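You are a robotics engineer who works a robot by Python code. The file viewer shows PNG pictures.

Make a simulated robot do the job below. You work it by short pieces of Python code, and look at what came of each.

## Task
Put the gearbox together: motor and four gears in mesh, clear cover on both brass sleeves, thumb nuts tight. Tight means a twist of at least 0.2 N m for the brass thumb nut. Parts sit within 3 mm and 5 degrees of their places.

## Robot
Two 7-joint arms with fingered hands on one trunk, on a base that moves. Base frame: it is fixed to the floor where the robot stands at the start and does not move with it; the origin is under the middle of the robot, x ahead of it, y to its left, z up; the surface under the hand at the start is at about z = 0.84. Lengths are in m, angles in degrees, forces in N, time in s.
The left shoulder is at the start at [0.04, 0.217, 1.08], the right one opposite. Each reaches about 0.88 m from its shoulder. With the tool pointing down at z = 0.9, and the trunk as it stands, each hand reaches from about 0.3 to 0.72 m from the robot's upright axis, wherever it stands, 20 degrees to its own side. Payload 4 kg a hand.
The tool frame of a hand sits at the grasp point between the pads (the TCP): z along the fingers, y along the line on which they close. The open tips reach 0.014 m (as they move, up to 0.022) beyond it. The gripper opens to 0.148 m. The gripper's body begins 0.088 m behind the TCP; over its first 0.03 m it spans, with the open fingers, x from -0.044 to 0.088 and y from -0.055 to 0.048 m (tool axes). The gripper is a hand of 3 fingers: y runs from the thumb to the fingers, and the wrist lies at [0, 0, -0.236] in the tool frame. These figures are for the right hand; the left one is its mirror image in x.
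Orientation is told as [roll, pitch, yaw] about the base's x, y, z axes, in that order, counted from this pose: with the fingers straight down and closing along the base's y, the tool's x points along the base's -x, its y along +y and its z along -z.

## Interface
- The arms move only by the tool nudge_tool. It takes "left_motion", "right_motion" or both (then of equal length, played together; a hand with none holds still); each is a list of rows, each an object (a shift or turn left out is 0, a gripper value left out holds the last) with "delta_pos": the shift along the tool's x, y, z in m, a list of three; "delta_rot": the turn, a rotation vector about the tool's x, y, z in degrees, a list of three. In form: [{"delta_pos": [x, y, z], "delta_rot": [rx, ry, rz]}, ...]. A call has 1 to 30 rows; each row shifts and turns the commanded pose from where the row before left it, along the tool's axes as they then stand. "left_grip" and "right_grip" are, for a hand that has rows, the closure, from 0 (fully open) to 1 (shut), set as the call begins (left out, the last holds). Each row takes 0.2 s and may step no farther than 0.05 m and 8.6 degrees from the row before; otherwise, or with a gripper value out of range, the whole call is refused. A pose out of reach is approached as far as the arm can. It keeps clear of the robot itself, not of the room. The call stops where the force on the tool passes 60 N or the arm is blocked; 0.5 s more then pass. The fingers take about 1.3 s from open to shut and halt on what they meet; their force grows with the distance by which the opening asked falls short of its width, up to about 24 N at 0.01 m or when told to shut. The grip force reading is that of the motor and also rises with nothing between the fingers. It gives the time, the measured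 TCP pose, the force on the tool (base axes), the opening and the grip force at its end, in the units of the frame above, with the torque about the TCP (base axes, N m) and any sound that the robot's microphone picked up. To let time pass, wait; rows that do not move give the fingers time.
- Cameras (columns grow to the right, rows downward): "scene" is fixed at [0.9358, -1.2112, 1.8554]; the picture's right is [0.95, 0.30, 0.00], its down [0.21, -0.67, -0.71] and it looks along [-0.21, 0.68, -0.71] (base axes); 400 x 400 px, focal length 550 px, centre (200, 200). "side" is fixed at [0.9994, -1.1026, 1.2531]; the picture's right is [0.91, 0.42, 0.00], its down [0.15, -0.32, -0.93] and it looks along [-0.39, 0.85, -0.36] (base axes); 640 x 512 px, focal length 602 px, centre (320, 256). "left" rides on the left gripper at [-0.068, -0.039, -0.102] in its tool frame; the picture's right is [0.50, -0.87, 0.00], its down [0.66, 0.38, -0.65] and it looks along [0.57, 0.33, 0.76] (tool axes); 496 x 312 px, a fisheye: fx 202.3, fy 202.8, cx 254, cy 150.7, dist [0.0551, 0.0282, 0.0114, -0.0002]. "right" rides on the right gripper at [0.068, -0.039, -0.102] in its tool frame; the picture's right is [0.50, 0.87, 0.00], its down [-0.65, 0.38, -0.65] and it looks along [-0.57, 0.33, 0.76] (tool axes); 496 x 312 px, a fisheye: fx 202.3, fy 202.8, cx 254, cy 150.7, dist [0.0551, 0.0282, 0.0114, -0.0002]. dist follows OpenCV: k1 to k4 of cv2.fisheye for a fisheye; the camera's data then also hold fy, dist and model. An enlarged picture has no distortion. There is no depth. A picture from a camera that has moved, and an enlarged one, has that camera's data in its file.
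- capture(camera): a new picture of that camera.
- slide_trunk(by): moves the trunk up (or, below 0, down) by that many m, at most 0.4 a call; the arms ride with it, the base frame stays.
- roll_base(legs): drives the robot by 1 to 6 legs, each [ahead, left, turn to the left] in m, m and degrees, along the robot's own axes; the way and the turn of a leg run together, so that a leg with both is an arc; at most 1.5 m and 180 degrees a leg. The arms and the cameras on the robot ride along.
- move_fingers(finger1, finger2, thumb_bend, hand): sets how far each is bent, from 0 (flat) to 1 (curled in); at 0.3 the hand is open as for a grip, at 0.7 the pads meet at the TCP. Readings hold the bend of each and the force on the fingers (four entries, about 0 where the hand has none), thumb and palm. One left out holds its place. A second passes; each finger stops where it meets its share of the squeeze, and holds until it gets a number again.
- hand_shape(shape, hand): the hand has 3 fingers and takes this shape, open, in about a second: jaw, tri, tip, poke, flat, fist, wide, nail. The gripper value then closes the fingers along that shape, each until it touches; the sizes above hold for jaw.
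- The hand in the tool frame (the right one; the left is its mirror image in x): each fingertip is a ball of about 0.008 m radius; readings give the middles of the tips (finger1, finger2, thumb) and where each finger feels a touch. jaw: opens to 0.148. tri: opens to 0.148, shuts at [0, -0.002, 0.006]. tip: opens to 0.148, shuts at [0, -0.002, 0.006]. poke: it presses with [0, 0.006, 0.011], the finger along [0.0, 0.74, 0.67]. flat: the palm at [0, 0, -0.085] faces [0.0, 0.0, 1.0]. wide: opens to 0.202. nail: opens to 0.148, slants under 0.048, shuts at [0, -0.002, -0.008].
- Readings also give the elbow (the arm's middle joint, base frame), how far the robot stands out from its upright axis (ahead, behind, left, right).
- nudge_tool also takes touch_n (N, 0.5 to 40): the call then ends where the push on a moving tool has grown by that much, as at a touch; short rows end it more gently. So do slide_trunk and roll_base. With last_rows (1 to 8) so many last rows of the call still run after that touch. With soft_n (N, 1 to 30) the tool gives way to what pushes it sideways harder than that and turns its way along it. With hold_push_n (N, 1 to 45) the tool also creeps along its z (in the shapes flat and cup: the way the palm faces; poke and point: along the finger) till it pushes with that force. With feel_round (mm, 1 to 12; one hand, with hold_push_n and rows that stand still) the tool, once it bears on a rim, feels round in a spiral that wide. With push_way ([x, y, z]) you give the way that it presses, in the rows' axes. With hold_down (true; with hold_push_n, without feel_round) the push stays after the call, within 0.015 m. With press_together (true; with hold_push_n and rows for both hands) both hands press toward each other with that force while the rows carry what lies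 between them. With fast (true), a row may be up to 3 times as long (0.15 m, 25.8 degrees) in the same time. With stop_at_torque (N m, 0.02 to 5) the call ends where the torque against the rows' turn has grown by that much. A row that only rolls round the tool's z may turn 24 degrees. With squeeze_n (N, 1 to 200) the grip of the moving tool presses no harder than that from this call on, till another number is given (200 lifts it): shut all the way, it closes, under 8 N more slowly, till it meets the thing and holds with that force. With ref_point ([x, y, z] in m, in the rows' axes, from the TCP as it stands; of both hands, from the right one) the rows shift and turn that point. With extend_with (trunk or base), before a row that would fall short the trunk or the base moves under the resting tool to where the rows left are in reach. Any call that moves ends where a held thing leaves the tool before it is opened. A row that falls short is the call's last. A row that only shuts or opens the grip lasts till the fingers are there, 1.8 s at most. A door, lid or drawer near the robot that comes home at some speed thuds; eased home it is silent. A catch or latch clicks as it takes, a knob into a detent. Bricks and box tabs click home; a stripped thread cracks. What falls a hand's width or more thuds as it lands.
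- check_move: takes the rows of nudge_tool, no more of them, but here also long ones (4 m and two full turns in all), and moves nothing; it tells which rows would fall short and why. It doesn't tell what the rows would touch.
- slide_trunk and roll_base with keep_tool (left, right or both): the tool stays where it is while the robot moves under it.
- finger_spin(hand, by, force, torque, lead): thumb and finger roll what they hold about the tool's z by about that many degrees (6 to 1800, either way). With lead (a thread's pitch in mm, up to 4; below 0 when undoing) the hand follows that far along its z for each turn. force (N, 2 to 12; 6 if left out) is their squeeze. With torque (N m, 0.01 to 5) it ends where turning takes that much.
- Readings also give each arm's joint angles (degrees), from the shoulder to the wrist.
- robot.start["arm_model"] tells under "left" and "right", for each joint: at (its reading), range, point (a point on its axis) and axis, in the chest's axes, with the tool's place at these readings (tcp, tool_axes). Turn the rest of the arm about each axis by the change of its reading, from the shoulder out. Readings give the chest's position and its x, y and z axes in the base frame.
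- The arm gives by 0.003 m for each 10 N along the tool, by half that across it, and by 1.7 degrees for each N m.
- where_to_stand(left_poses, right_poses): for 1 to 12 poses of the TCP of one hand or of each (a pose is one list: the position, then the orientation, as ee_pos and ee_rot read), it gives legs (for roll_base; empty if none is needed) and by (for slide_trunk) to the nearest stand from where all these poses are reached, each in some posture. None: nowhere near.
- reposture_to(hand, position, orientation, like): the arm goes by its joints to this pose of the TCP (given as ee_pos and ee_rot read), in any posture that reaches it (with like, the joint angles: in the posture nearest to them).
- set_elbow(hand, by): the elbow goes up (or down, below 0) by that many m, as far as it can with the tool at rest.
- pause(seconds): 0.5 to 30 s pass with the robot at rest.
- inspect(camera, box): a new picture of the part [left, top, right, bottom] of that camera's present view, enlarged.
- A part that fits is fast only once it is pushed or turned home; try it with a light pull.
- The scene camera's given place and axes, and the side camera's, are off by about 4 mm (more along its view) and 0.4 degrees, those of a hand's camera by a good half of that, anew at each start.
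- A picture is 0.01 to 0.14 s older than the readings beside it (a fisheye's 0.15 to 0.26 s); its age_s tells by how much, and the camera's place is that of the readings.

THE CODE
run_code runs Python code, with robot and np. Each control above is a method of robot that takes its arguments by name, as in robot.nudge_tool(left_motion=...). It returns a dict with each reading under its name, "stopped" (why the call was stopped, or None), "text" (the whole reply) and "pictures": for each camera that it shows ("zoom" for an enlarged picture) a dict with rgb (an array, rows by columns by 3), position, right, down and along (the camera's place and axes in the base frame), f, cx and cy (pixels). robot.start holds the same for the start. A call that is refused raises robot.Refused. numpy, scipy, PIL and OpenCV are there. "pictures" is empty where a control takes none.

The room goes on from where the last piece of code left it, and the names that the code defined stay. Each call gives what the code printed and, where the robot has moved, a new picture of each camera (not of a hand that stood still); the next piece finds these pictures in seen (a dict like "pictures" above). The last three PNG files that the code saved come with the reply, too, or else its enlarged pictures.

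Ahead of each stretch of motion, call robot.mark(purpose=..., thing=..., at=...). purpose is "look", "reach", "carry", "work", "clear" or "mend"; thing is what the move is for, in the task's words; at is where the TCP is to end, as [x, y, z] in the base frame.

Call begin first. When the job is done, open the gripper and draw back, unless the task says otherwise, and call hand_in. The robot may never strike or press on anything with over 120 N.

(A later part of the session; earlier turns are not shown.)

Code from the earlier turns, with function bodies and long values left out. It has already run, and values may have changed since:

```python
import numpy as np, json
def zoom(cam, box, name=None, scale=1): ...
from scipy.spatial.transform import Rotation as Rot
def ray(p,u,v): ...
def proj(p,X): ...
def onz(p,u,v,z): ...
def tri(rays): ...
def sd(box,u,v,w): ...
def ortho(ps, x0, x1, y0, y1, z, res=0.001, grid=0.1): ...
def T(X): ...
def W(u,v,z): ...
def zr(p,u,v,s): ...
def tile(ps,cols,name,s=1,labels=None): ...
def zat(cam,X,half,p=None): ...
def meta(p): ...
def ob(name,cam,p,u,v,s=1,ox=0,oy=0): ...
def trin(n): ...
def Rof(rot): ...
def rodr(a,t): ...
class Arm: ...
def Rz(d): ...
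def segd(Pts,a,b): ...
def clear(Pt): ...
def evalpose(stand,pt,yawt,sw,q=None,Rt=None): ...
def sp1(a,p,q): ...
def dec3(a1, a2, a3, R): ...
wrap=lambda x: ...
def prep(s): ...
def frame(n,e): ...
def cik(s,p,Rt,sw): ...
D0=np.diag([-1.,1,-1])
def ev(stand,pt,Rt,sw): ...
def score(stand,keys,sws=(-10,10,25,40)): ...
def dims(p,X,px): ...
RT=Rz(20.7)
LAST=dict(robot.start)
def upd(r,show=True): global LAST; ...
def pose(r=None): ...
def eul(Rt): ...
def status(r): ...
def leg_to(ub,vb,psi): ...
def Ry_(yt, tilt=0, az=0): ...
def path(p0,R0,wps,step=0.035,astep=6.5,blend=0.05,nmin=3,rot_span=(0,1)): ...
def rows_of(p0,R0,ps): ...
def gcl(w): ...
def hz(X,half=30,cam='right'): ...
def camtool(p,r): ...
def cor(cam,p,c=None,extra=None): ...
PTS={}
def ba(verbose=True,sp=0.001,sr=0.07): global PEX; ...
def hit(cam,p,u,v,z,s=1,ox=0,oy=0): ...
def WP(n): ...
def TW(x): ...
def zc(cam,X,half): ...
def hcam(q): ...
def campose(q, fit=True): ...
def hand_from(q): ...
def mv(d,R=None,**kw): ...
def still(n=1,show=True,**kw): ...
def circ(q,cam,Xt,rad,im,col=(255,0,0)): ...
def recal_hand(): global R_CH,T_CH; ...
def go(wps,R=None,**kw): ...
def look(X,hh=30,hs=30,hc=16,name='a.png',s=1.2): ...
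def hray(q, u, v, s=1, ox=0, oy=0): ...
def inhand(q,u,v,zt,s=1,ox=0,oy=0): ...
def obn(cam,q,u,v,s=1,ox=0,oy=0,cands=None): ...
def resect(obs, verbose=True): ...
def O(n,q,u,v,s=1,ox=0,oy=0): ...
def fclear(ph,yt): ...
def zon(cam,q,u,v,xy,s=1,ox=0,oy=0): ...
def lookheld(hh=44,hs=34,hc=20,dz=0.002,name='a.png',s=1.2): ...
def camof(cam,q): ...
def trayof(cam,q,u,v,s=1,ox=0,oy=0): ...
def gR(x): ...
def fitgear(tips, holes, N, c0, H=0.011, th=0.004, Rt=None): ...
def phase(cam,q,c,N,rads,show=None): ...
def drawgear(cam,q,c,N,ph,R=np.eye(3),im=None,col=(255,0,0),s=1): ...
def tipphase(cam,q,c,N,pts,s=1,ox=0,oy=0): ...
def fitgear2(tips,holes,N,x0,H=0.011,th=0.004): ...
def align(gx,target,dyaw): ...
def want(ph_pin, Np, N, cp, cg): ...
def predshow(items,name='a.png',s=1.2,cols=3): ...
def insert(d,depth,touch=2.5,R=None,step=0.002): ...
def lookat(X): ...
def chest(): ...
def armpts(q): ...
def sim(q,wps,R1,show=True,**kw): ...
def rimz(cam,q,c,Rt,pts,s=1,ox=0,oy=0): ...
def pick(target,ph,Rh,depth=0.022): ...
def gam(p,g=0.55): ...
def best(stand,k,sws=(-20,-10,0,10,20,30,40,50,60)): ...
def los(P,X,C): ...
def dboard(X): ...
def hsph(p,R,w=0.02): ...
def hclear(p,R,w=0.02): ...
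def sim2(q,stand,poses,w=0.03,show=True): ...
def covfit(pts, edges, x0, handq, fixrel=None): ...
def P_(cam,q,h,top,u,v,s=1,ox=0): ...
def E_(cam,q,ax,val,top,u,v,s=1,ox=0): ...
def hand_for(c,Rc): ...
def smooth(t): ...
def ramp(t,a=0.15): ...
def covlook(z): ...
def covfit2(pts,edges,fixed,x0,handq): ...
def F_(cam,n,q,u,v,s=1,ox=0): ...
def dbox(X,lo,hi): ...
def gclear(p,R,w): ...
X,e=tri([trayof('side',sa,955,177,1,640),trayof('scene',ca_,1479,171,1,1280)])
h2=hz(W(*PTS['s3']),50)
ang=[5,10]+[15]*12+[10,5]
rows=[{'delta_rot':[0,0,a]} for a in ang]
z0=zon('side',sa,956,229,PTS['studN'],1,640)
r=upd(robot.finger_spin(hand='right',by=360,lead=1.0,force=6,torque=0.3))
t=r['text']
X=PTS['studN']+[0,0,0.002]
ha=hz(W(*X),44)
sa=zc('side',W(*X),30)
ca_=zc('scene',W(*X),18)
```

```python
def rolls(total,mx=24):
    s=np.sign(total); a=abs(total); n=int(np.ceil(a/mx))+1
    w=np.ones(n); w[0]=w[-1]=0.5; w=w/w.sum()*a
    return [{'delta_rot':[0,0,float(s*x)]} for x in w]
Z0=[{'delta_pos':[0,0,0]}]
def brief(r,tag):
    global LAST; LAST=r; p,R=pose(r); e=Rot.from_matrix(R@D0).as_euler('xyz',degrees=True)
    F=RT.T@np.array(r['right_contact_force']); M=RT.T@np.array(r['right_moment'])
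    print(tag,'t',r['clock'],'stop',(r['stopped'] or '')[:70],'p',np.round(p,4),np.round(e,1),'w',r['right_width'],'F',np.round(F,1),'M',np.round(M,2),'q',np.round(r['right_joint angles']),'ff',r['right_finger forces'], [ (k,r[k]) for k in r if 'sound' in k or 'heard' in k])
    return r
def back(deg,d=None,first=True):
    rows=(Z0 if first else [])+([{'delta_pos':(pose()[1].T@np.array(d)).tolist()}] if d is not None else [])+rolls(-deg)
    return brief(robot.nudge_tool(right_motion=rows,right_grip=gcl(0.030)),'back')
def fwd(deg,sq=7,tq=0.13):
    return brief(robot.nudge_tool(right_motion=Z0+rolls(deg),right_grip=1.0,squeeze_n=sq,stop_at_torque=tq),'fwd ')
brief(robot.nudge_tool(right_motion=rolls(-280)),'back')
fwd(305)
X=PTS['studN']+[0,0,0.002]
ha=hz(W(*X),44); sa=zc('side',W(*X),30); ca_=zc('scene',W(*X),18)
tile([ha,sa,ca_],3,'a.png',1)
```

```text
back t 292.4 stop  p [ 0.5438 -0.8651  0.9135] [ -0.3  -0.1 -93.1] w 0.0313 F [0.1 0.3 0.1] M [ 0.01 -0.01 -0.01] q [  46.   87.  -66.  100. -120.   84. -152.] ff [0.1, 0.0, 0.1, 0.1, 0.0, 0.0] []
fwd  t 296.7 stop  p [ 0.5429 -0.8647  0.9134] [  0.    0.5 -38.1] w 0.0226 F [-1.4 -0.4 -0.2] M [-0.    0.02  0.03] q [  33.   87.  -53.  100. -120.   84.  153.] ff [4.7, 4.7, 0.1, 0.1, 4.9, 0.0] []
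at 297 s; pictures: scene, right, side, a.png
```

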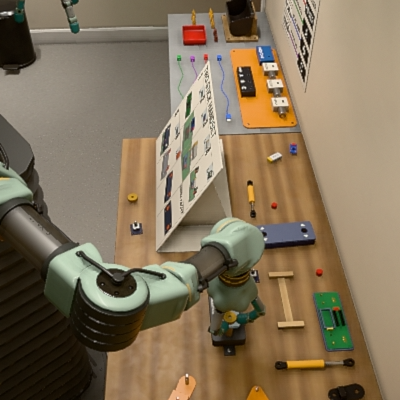

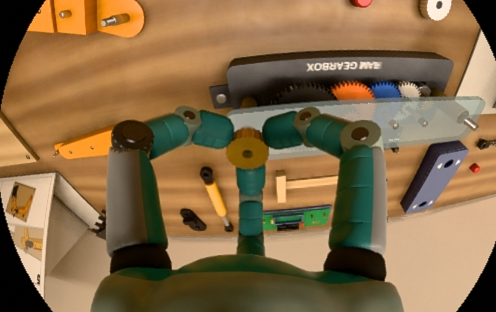

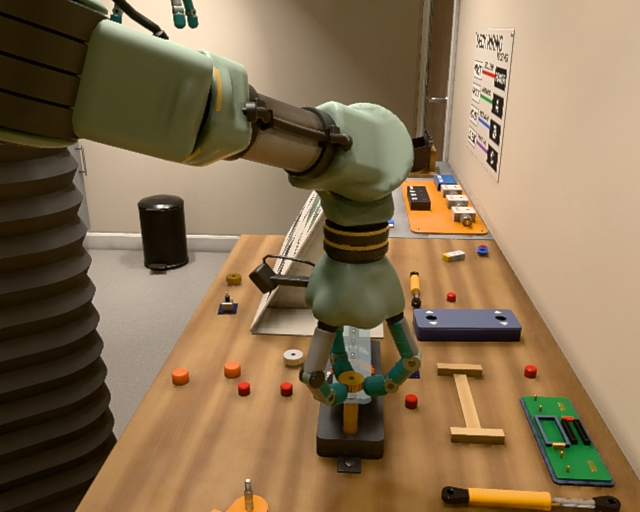

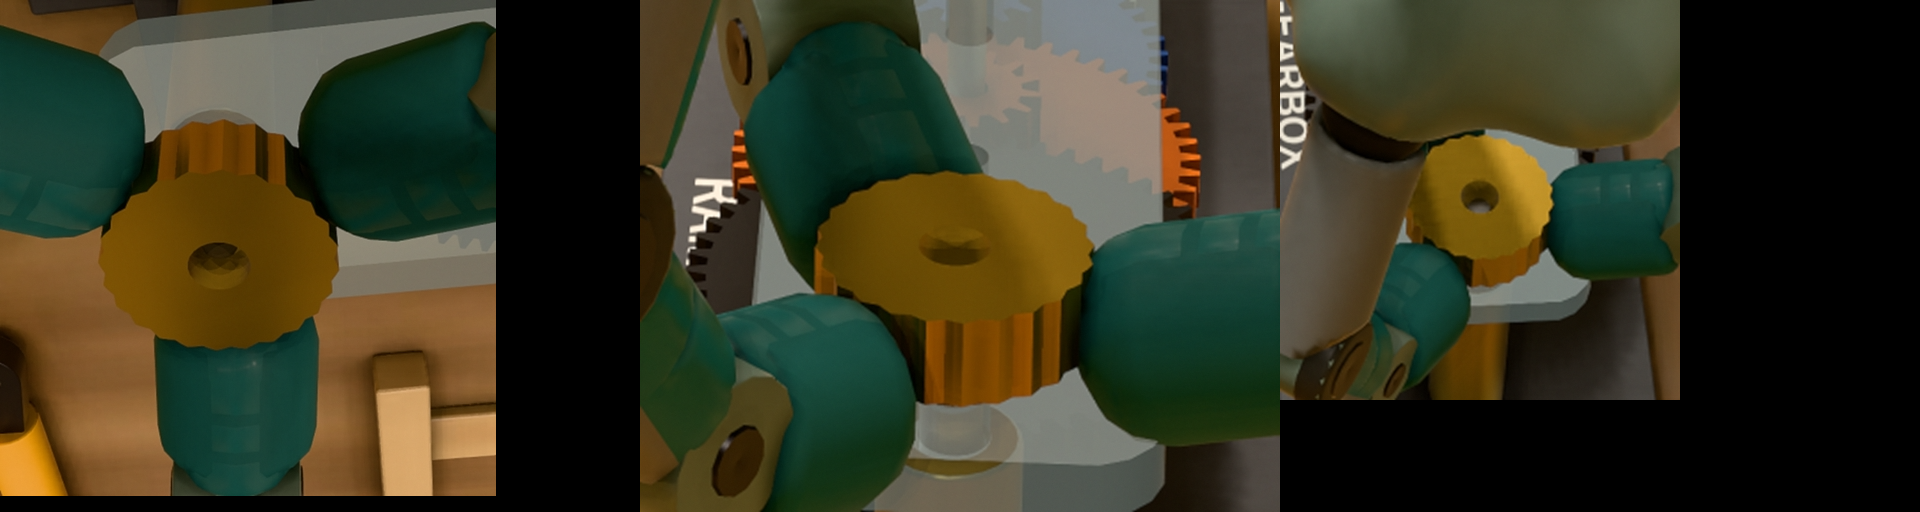

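```python
def nutz(name='studN',save=True):
    X=PTS[name]+[0,0,0.002]
    ha=hz(W(*X),44); sa=zc('side',W(*X),30); ca_=zc('scene',W(*X),18)
    if save: tile([ha,sa,ca_],3,'a.png',1)
    return ha,sa,ca_
for i in range(3):
    r=back(305,d=[-0.0004 if i==0 else 0,0,-0.0007])
    if r['stopped']: break
    r=fwd(305)
    if r['stopped'] or np.linalg.norm(r['right_contact_force'])>6: break
ha,sa,ca_=nutz()
```

```text
back t 301.1 stop  p [ 0.5427 -0.8651  0.9139] [ -0.1  -0.1 -92.8] w 0.0306 F [ 0.4 -0.4 -0.6] M [-0.02 -0.02  0.02] q [  36.   87.  -56.  100. -120.   84. -152.] ff [0.0, 0.0, 0.0, 0.0, 0.1, 0.1] []
fwd  t 305.0 stop  p [ 0.5414 -0.8644  0.9122] [ -0.    0.3 -37.7] w 0.023 F [-1.   0.1 -0.2] M [ 0.   -0.04 -0.02] q [  24.   87.  -43.  100. -121.   85.  152.] ff [3.5, 3.8, 0.0, 0.0, 3.1, 0.0] []
back t 309.4 stop  p [ 0.5459 -0.8659  0.9113] [  0.5   0.1 -93. ] w 0.0319 F [10.1 -1.3  1. ] M [ 0.01 -0.   -0.23] q [  31.   87.  -50.  100. -121.   84. -151.] ff [10.9, 0.1, 0.1, 0.0, 1.5, 0.0] []
fwd  t 313.1 stop  p [ 0.5438 -0.8653  0.9121] [  0.   -0.1 -38.1] w 0.0239 F [ 1.9 -0.4 -0.6] M [-0.02  0.01  0.03] q [  24.   86.  -43.  100. -122.   85.  153.] ff [2.9, 6.1, 0.1, 0.0, 5.1, 0.0] []
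back t 317.3 stop  p [ 0.5413 -0.8646  0.9123] [ -0.3  -0.2 -92.9] w 0.0303 F [-0.3  0.   1.6] M [0.01 0.03 0.07] q [  31.   86.  -51.  100. -121.   84. -152.] ff [0.1, 0.1, 0.1, 0.1, 0.7, 0.1] []
fwd  t 319.5 stop stopped in row 8 (right hand): the torque grew by the amount asked; th p [ 0.5461 -0.8697  0.9129] [  0.   -0.1 168.8] w 0.0232 F [ 4.9 -5.4  0.5] M [-0.03  0.06  0.02] q [  27.   87.  -47.   99. -121.   84.  -54.] ff [0.4, 11.5, 0.0, 0.0, 9.0, 0.0] []
at 320 s; pictures: scene, right, side, a.png
```

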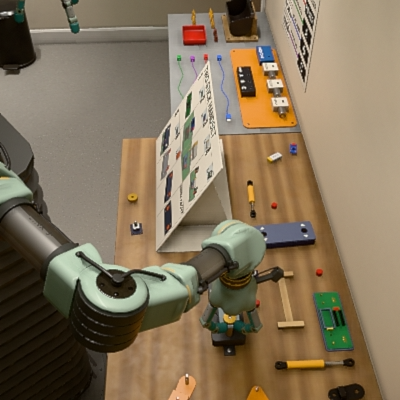

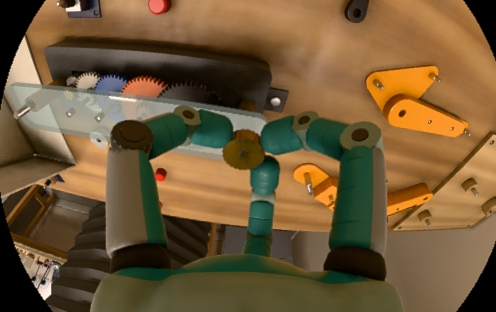

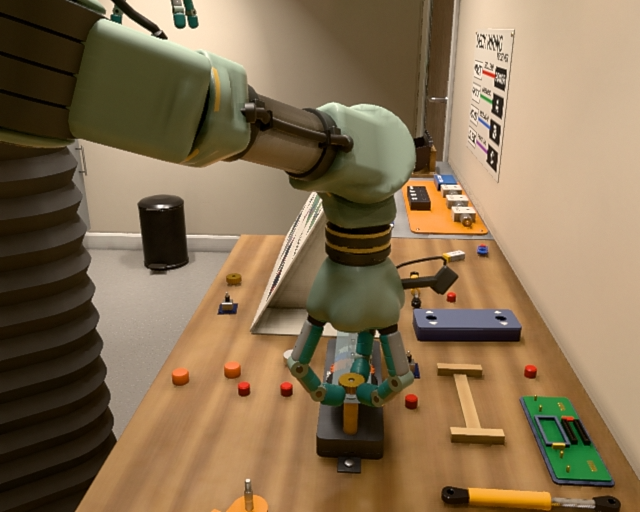

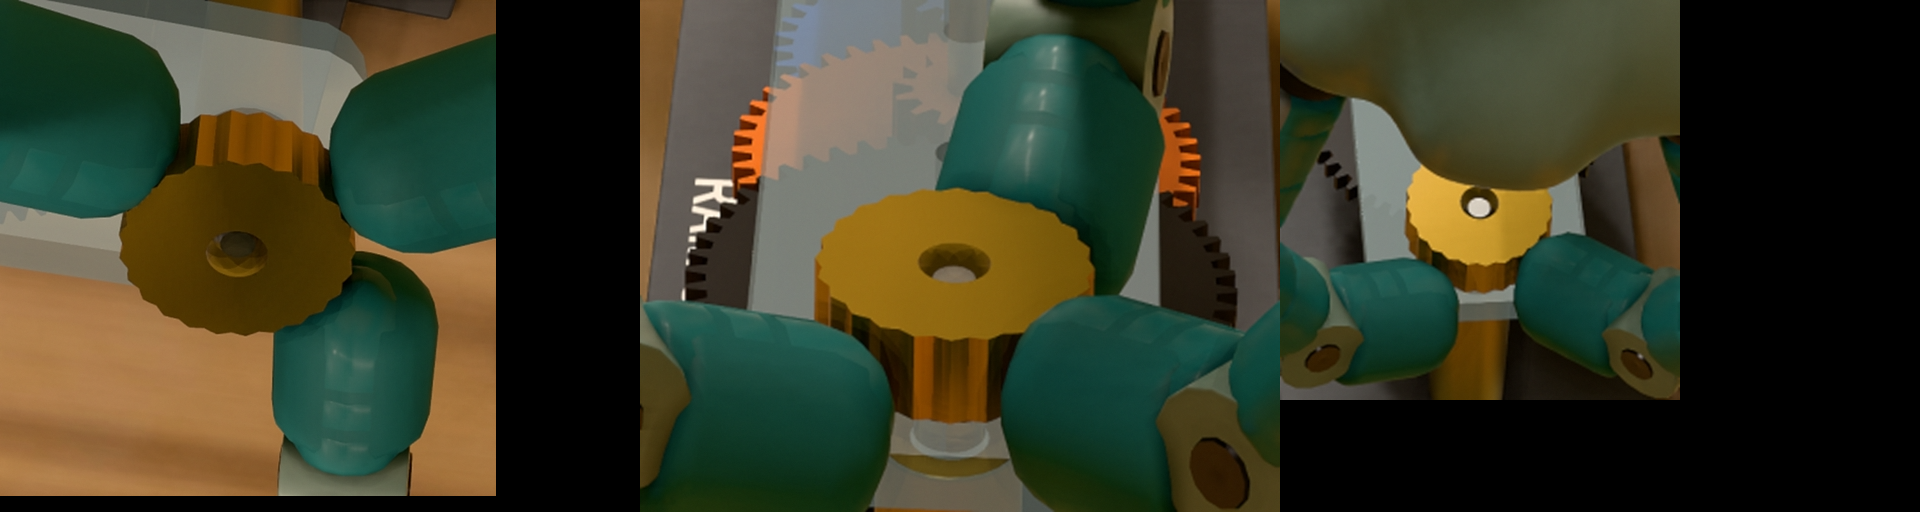

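```python
print(LAST['stopped'])
robot.mark(purpose='mend',thing='brass thumb nut',at=W(0.542,-0.8652,0.9135).tolist())
r=brief(robot.nudge_tool(right_motion=[{'delta_pos':[0,0,-0.002]}]+Z0*3,right_grip=gcl(0.030)),'open')
print(r['right_mean force'],r['right_fingertips'])
ha,sa,ca_=nutz(); h2=hz(W(*PTS['s3']),50); s2=zc('side',W(0.5423,-0.80,0.90),80); tile([h2,s2],2,'b.png',1.3)
```

```text
stopped in row 8 (right hand): the torque grew by the amount asked; the commanded pose is now the measured one
open t 320.6 stop  p [ 0.5427 -0.8667  0.9119] [ -0.1  -0.3 170.1] w 0.0293 F [ 0.2 -0.2  0.8] M [ 0.01  0.03 -0.02] q [  27.   87.  -47.  100. -121.   84.  -56.] ff [0.4, 0.0, 0.1, 0.1, 0.1, 0.0] []
[0.7, -0.53, -0.22] [[0.0154, 0.0104, -0.0108], [-0.0159, 0.018, -0.0084], [-0.0001, -0.0235, -0.0084]]
at 321 s; pictures: scene, right, side, a.png, b.png
```

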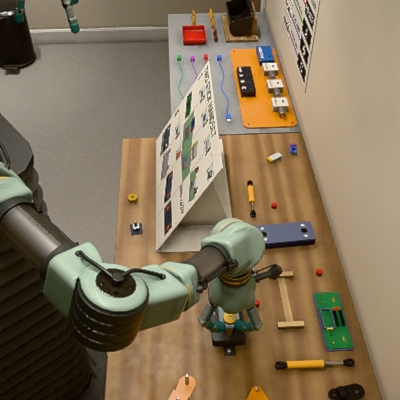

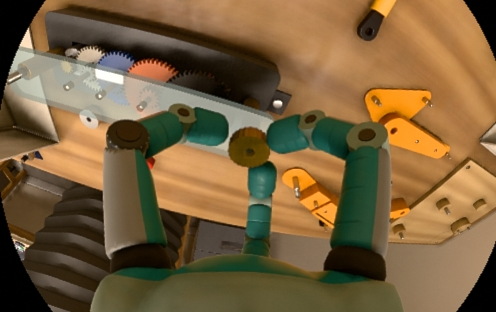

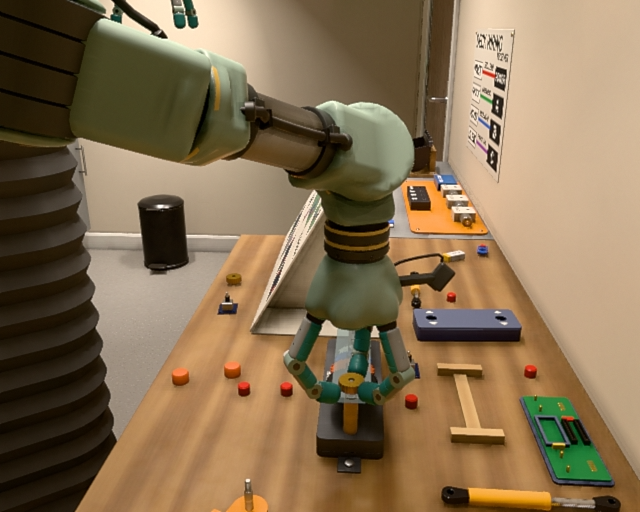

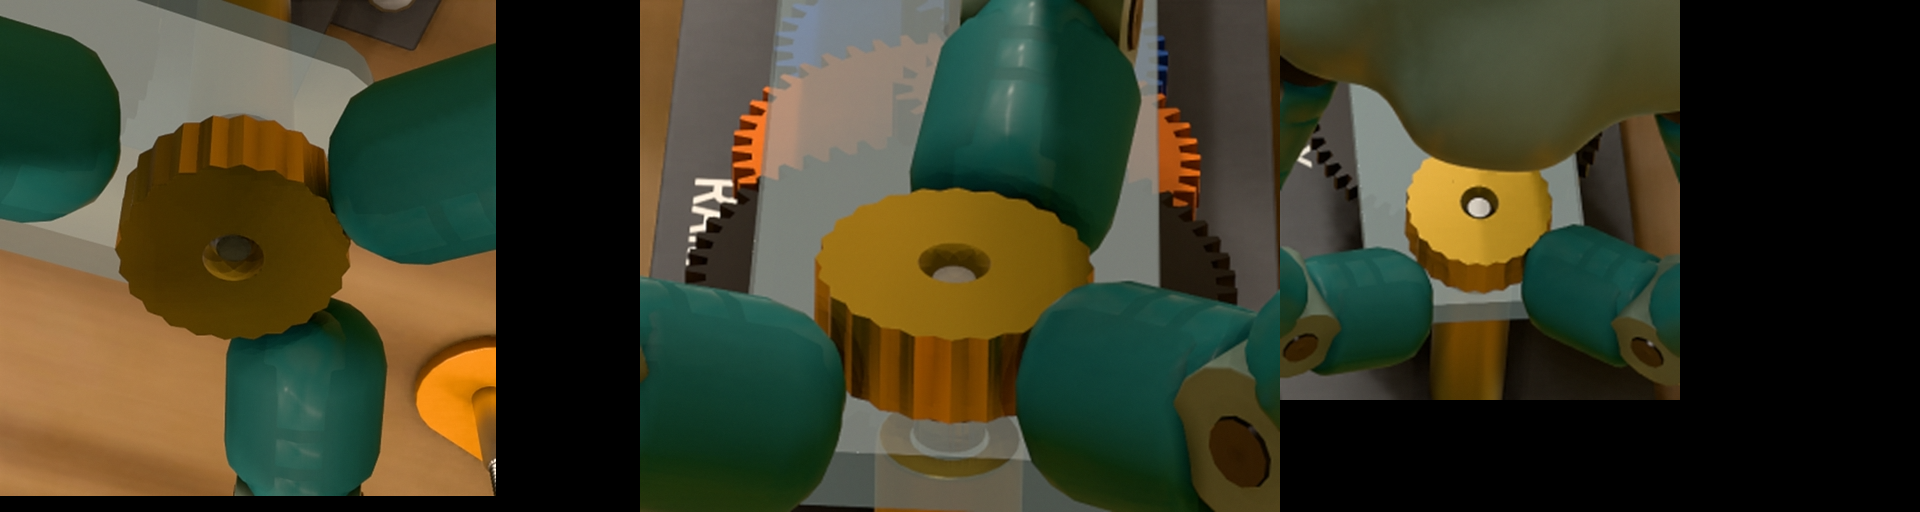

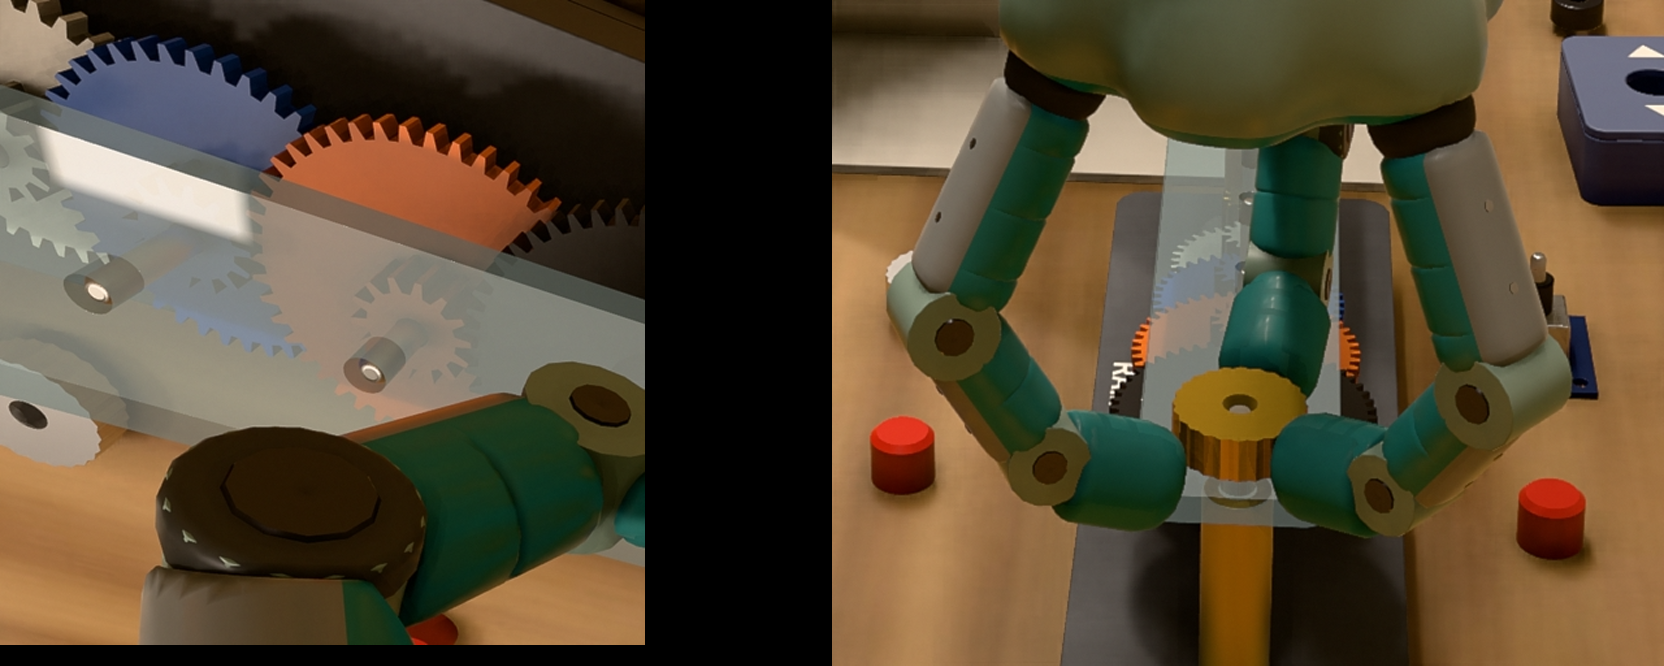

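```python
ph,Rh=resect([O('s2',h2,96.5,291,1.3),O('s3',h2,370.5,373,1.3),O((0.542,-0.8652,0.9234),ha,233,257)])
print(ph,np.round(Rot.from_matrix(Rh@D0).as_euler('xyz',degrees=True),2))
r=brief(robot.pause(seconds=0.8),'wait'); print(r['right_mean force'],r['right_fingertips'],r['right_bend'],r.get('right_touch'))
```

```text
pose fix [ 0.55  0.07 -0.58] [ 0.01 -0.01  0.  ] res mm [0.07 0.09 0.02]
[ 0.5427 -0.8657  0.9124] [ -0.14  -0.33 170.17]
wait t 321.4 stop  p [ 0.5427 -0.867   0.9121] [ -0.1  -0.3 170.2] w 0.029 F [ 0.4 -0.7  0.2] M [0.   0.03 0.  ] q [  27.   87.  -47.  100. -121.   84.  -56.] ff [0.7, 0.0, 0.0, 0.0, 0.1, 0.1] []
[0.51, -0.15, -0.04] [[0.0152, 0.011, -0.0104], [-0.0159, 0.018, -0.0084], [-0.0001, -0.0235, -0.0084]] [0.71, 0.67, 0.54] [[0.0093, 0.0067, -0.0096], None, None]
at 321 s; pictures: scene, side
```

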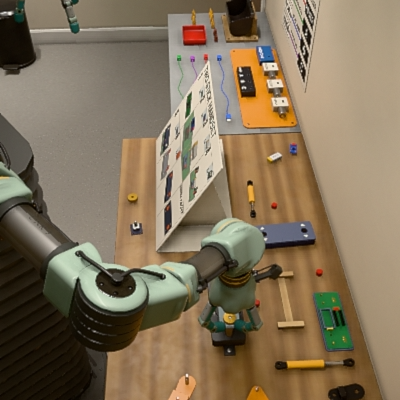

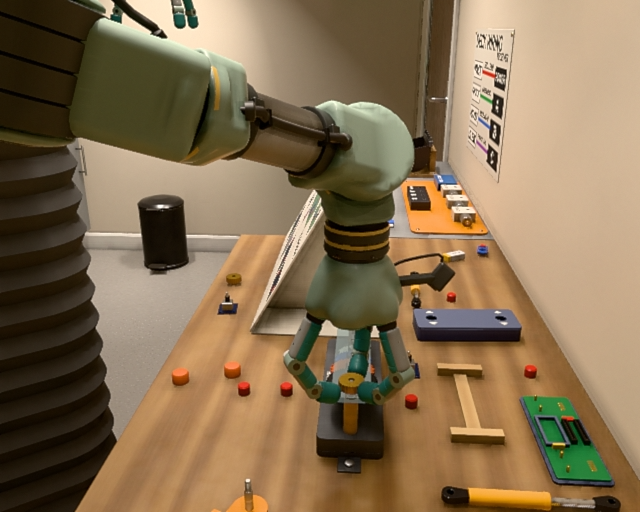

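```python
r=brief(robot.nudge_tool(right_motion=[{'delta_pos':(pose()[1].T@np.array([-0.0005,0.0004,0.0006])).tolist()}]+Z0*2,right_grip=gcl(0.039)),'open'); print(r['right_mean force'],r['right_fingertips'],r['right_bend'],r.get('right_touch'))
```

```text
open t 322.6 stop  p [ 0.5428 -0.8673  0.9133] [ -0.1  -0.3 170.2] w 0.0389 F [ 0.7 -0.3  0. ] M [ 0.01  0.01 -0.01] q [  27.   87.  -47.  100. -121.   84.  -55.] ff [0.1, 0.0, 0.1, 0.0, 0.0, 0.0] []
[0.28, -0.14, 0.05] [[0.0242, 0.0143, -0.0074], [-0.0236, 0.0138, -0.008], [0.0005, -0.0281, -0.0083]] [0.64, 0.64, 0.52] None
at 323 s; pictures: scene, right, side
```

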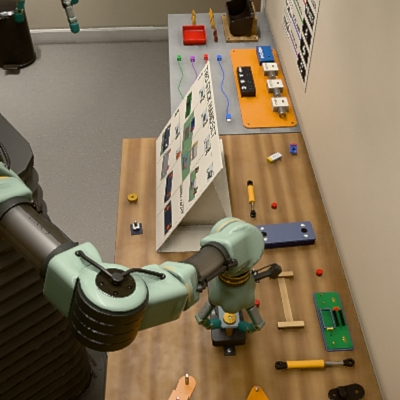

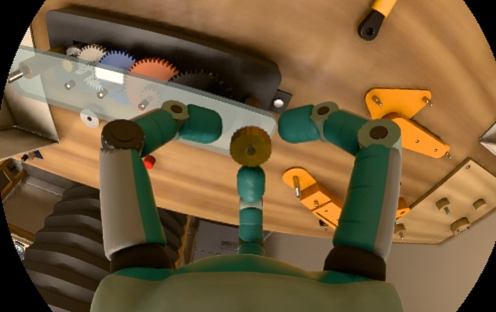

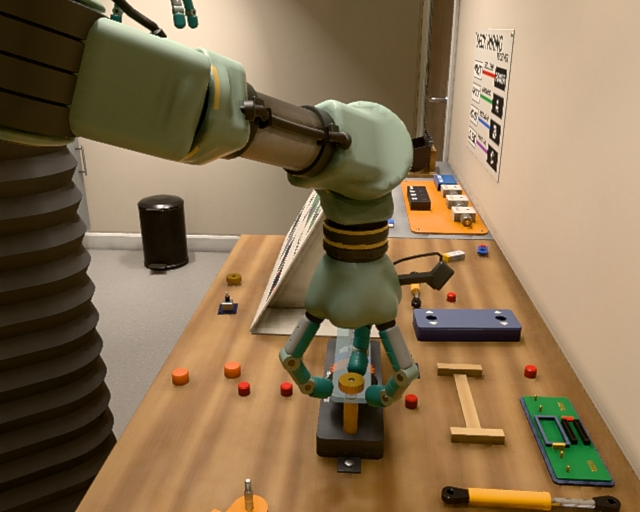

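```python
robot.mark(purpose='work',thing='brass thumb nut',at=W(0.542,-0.8652,0.9125).tolist())
r=fwd(205); print(r['right_fingertips'],r.get('right_touch'))
ha,sa,ca_=nutz()
```

```text
fwd  t 326.3 stop  p [ 0.5428 -0.8672  0.9138] [  0.1   0.2 -34.7] w 0.0221 F [0.6 3.2 0. ] M [0.   0.   0.08] q [  19.   86.  -38.  100. -122.   85.  149.] ff [6.0, 6.1, 0.0, 0.0, 3.1, 0.0] []
[[0.016, 0.0079, -0.0078], [-0.0153, 0.0092, -0.0081], [0.0005, -0.0197, -0.0091]] [[0.0111, 0.0062, -0.0082], [-0.0116, 0.006, -0.0081], [-0.0016, -0.0128, -0.0093]]
at 326 s; pictures: scene, right, side, a.png
```

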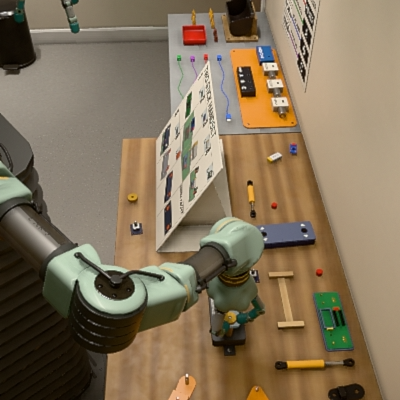

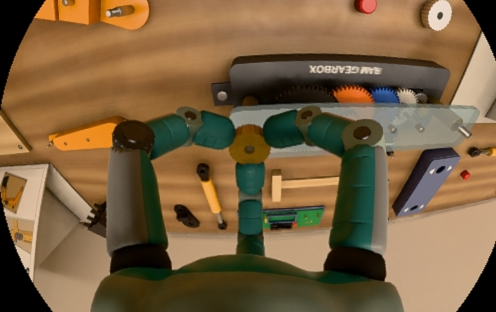

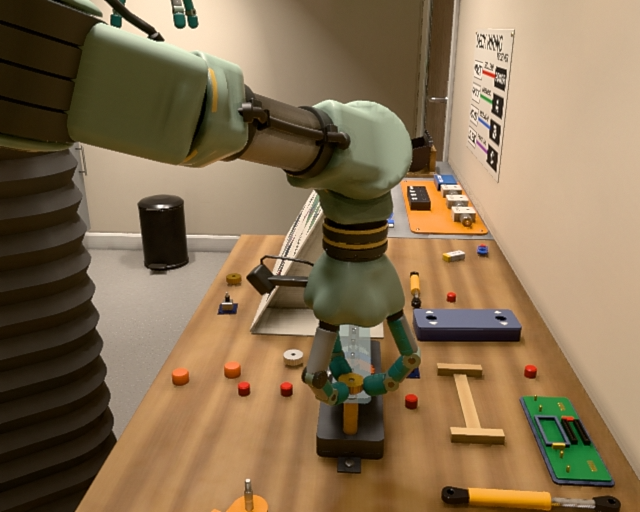

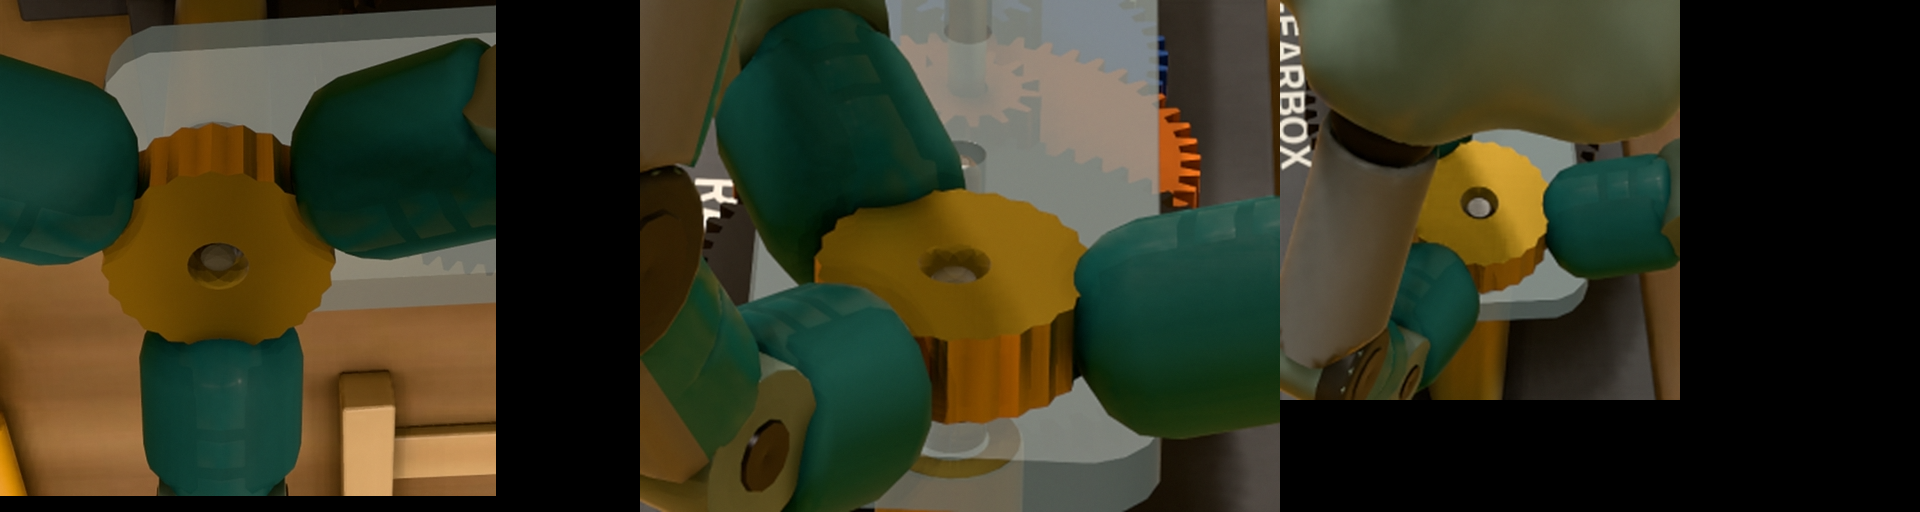

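```python
print(zon('side',sa,955,264,PTS['studN'],1,640))
rows=Z0+[{'delta_pos':(pose()[1].T@np.array([0,0.0005,0])).tolist()}]+rolls(-80,20)
r=brief(robot.nudge_tool(right_motion=rows,right_grip=gcl(0.033)),'back'); print(r['right_fingertips'])
ha,sa,ca_=nutz(); h2=hz(W(*PTS['s3']),50); tile([h2,ha],2,'b.png',1.3)
```

```text
[ 0.5419 -0.8652  0.9234]
back t 329.1 stop  p [ 0.5424 -0.8677  0.914 ] [ 0.3  0.2 45.3] w 0.0327 F [-0.4 -0.  -0.3] M [-0.01  0.04 -0.02] q [  22.   86.  -41.  100. -122.   85.   69.] ff [0.0, 0.1, 0.0, 0.0, 0.1, 0.0] []
[[0.0209, 0.0122, -0.0075], [-0.0209, 0.0118, -0.0079], [0.0, -0.0243, -0.008]]
at 329 s; pictures: scene, right, side, a.png, b.png
```

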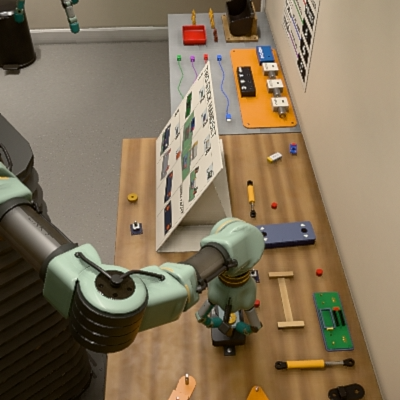

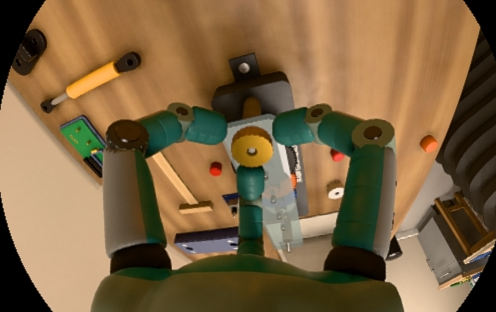

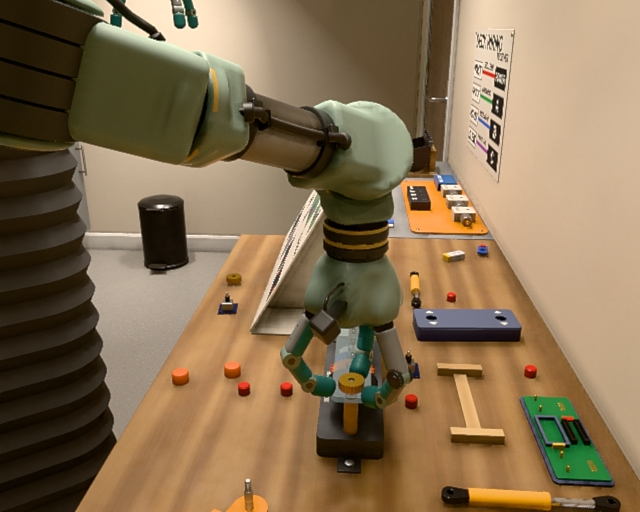

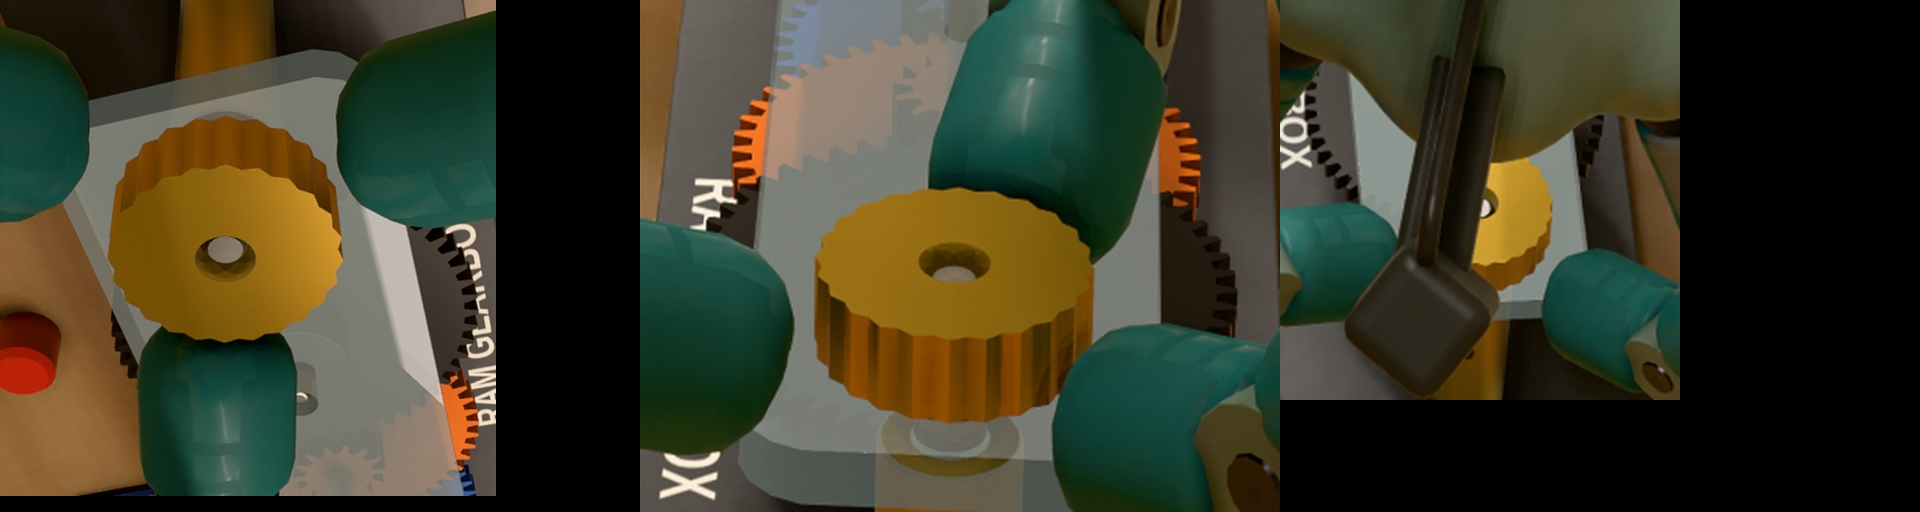

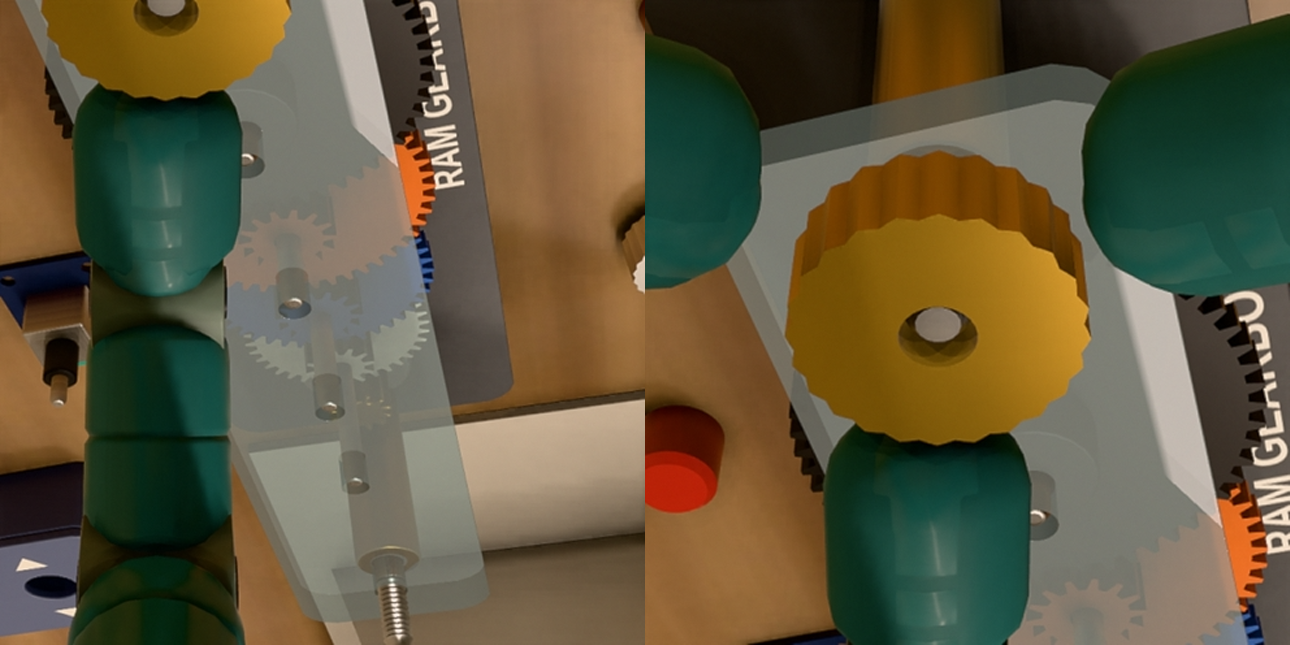

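```python
ph,Rh=resect([O('studN',ha,225.5,249),O('s3',h2,295,303,1.3),O('s2',h2,331,409,1.3),O('s1',h2,357,485,1.3),O('s4',h2,247,159,1.3)])
print(ph,np.round(Rot.from_matrix(Rh@D0).as_euler('xyz',degrees=True),2))
ball=ph+Rh@np.array([0,0,-0.009]); d=np.array([0.542,-0.8652,0.9213])-ball; print(np.round(d*1000,2))
```

```text
pose fix [-0.36  1.82 -2.86] [-0.04 -0.02 -0.19] res mm [0.27 0.05 0.14 0.22 0.15]
[ 0.5431 -0.8655  0.9126] [ 0.09  0.24 44.94]
[-1.17  0.28 -0.31]
at 329 s; pictures: none, as the robot has not moved
```

```python
r=brief(robot.nudge_tool(right_motion=[{'delta_pos':(pose()[1].T@np.array([-0.0012,0.0003,-0.0007])).tolist()}]+Z0),'ctr')
r=brief(robot.nudge_tool(right_motion=Z0*3,right_grip=1.0,squeeze_n=24),'grip'); print(r['right_finger_force'],r['right_mean force'],r['right_fingertips'],r.get('right_touch'))
ha,sa,ca_=nutz()
```

```text
ctr t 329.6 stop  p [ 0.5415 -0.8662  0.9128] [ 0.3  0.3 45.3] w 0.0327 F [0.3 0.4 0.3] M [0.02 0.   0.  ] q [  22.   86.  -41.  100. -121.   85.   69.] ff [0.0, 0.1, 0.0, 0.0, 0.1, 0.0] []
grip t 331.0 stop  p [ 0.5399 -0.8668  0.9119] [ 0.3  0.3 45.2] w 0.0218 F [0.4 0.3 0.2] M [ 0.01 -0.04 -0.04] q [  21.   86.  -41.  100. -121.   85.   70.] ff [12.4, 13.7, 0.1, 0.0, 12.6, 0.0] []
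17.1 [-0.49, -0.27, 0.02] [[0.0141, 0.0081, -0.0089], [-0.0156, 0.0104, -0.0089], [-0.0001, -0.0188, -0.0092]] [[0.01, 0.007, -0.0087], [-0.0118, 0.0066, -0.0087], [-0.0007, -0.0128, -0.0089]]
at 331 s; pictures: scene, right, side, a.png
```

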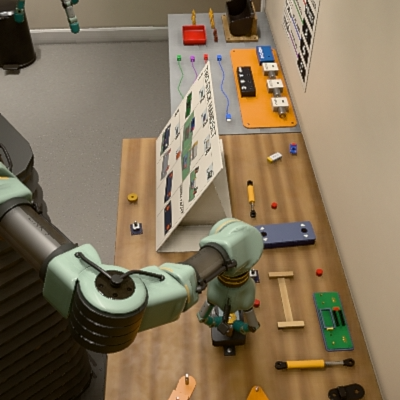

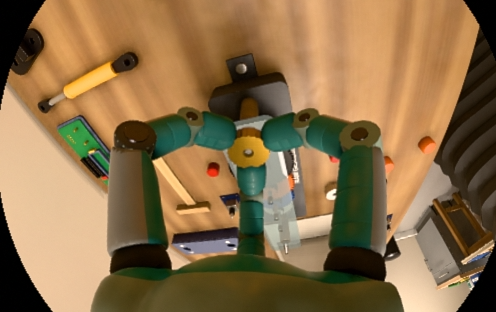

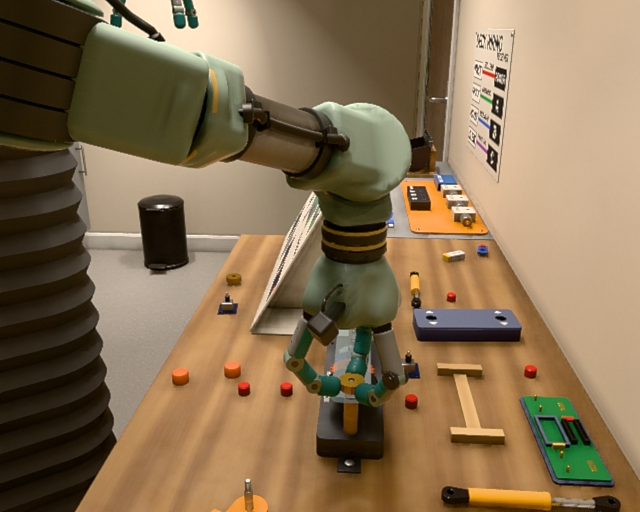

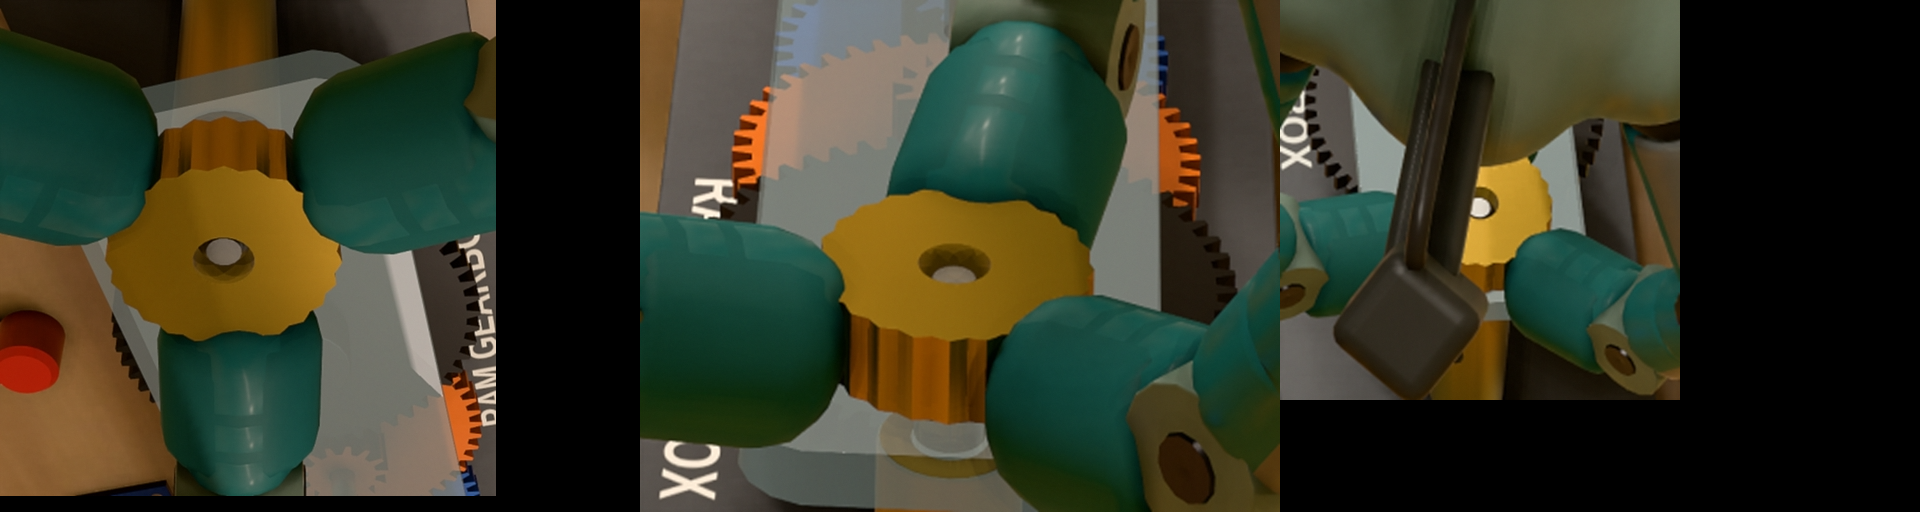

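```python
def torq(n=6):
    m=[]
    for i in range(n):
        c=robot.capture(camera='scene')
        if 'right_moment' in c: m.append(c['right_moment'][2])
    return np.round(m,2)
print(torq(3))
r=brief(robot.nudge_tool(right_motion=[{'delta_rot':[0,0,2.0]}]*12,stop_at_torque=0.28),'turn'); print(r['right_finger_force'],r['right_fingertips'],r.get('right_touch'),torq())
t=r['text']; print(t[t.find('chest axes'):])
ha,sa,ca_=nutz()
```

```text
[]
turn t 335.7 stop  p [ 0.5413 -0.8666  0.9127] [ 0.1  0.1 21.7] w 0.0212 F [-3.  -0.3 -0.1] M [-0.03 -0.02  0.25] q [  20.   86.  -40.  100. -122.   85.   93.] ff [19.5, 22.6, 0.0, 0.1, 19.7, 0.0] []
23.7 [[0.0149, 0.0083, -0.0088], [-0.0149, 0.0107, -0.0095], [0.0001, -0.0189, -0.0089]] [[0.0099, 0.0061, -0.0091], [-0.011, 0.0066, -0.0087], [0.0006, -0.0136, -0.0091]] []
chest axes: [[0.5441, 0.839, -0.0032], [-0.839, 0.5441, 0.0015], [0.003, 0.0019, 1.0]]
at 336 s; pictures: scene, right, side, a.png
```

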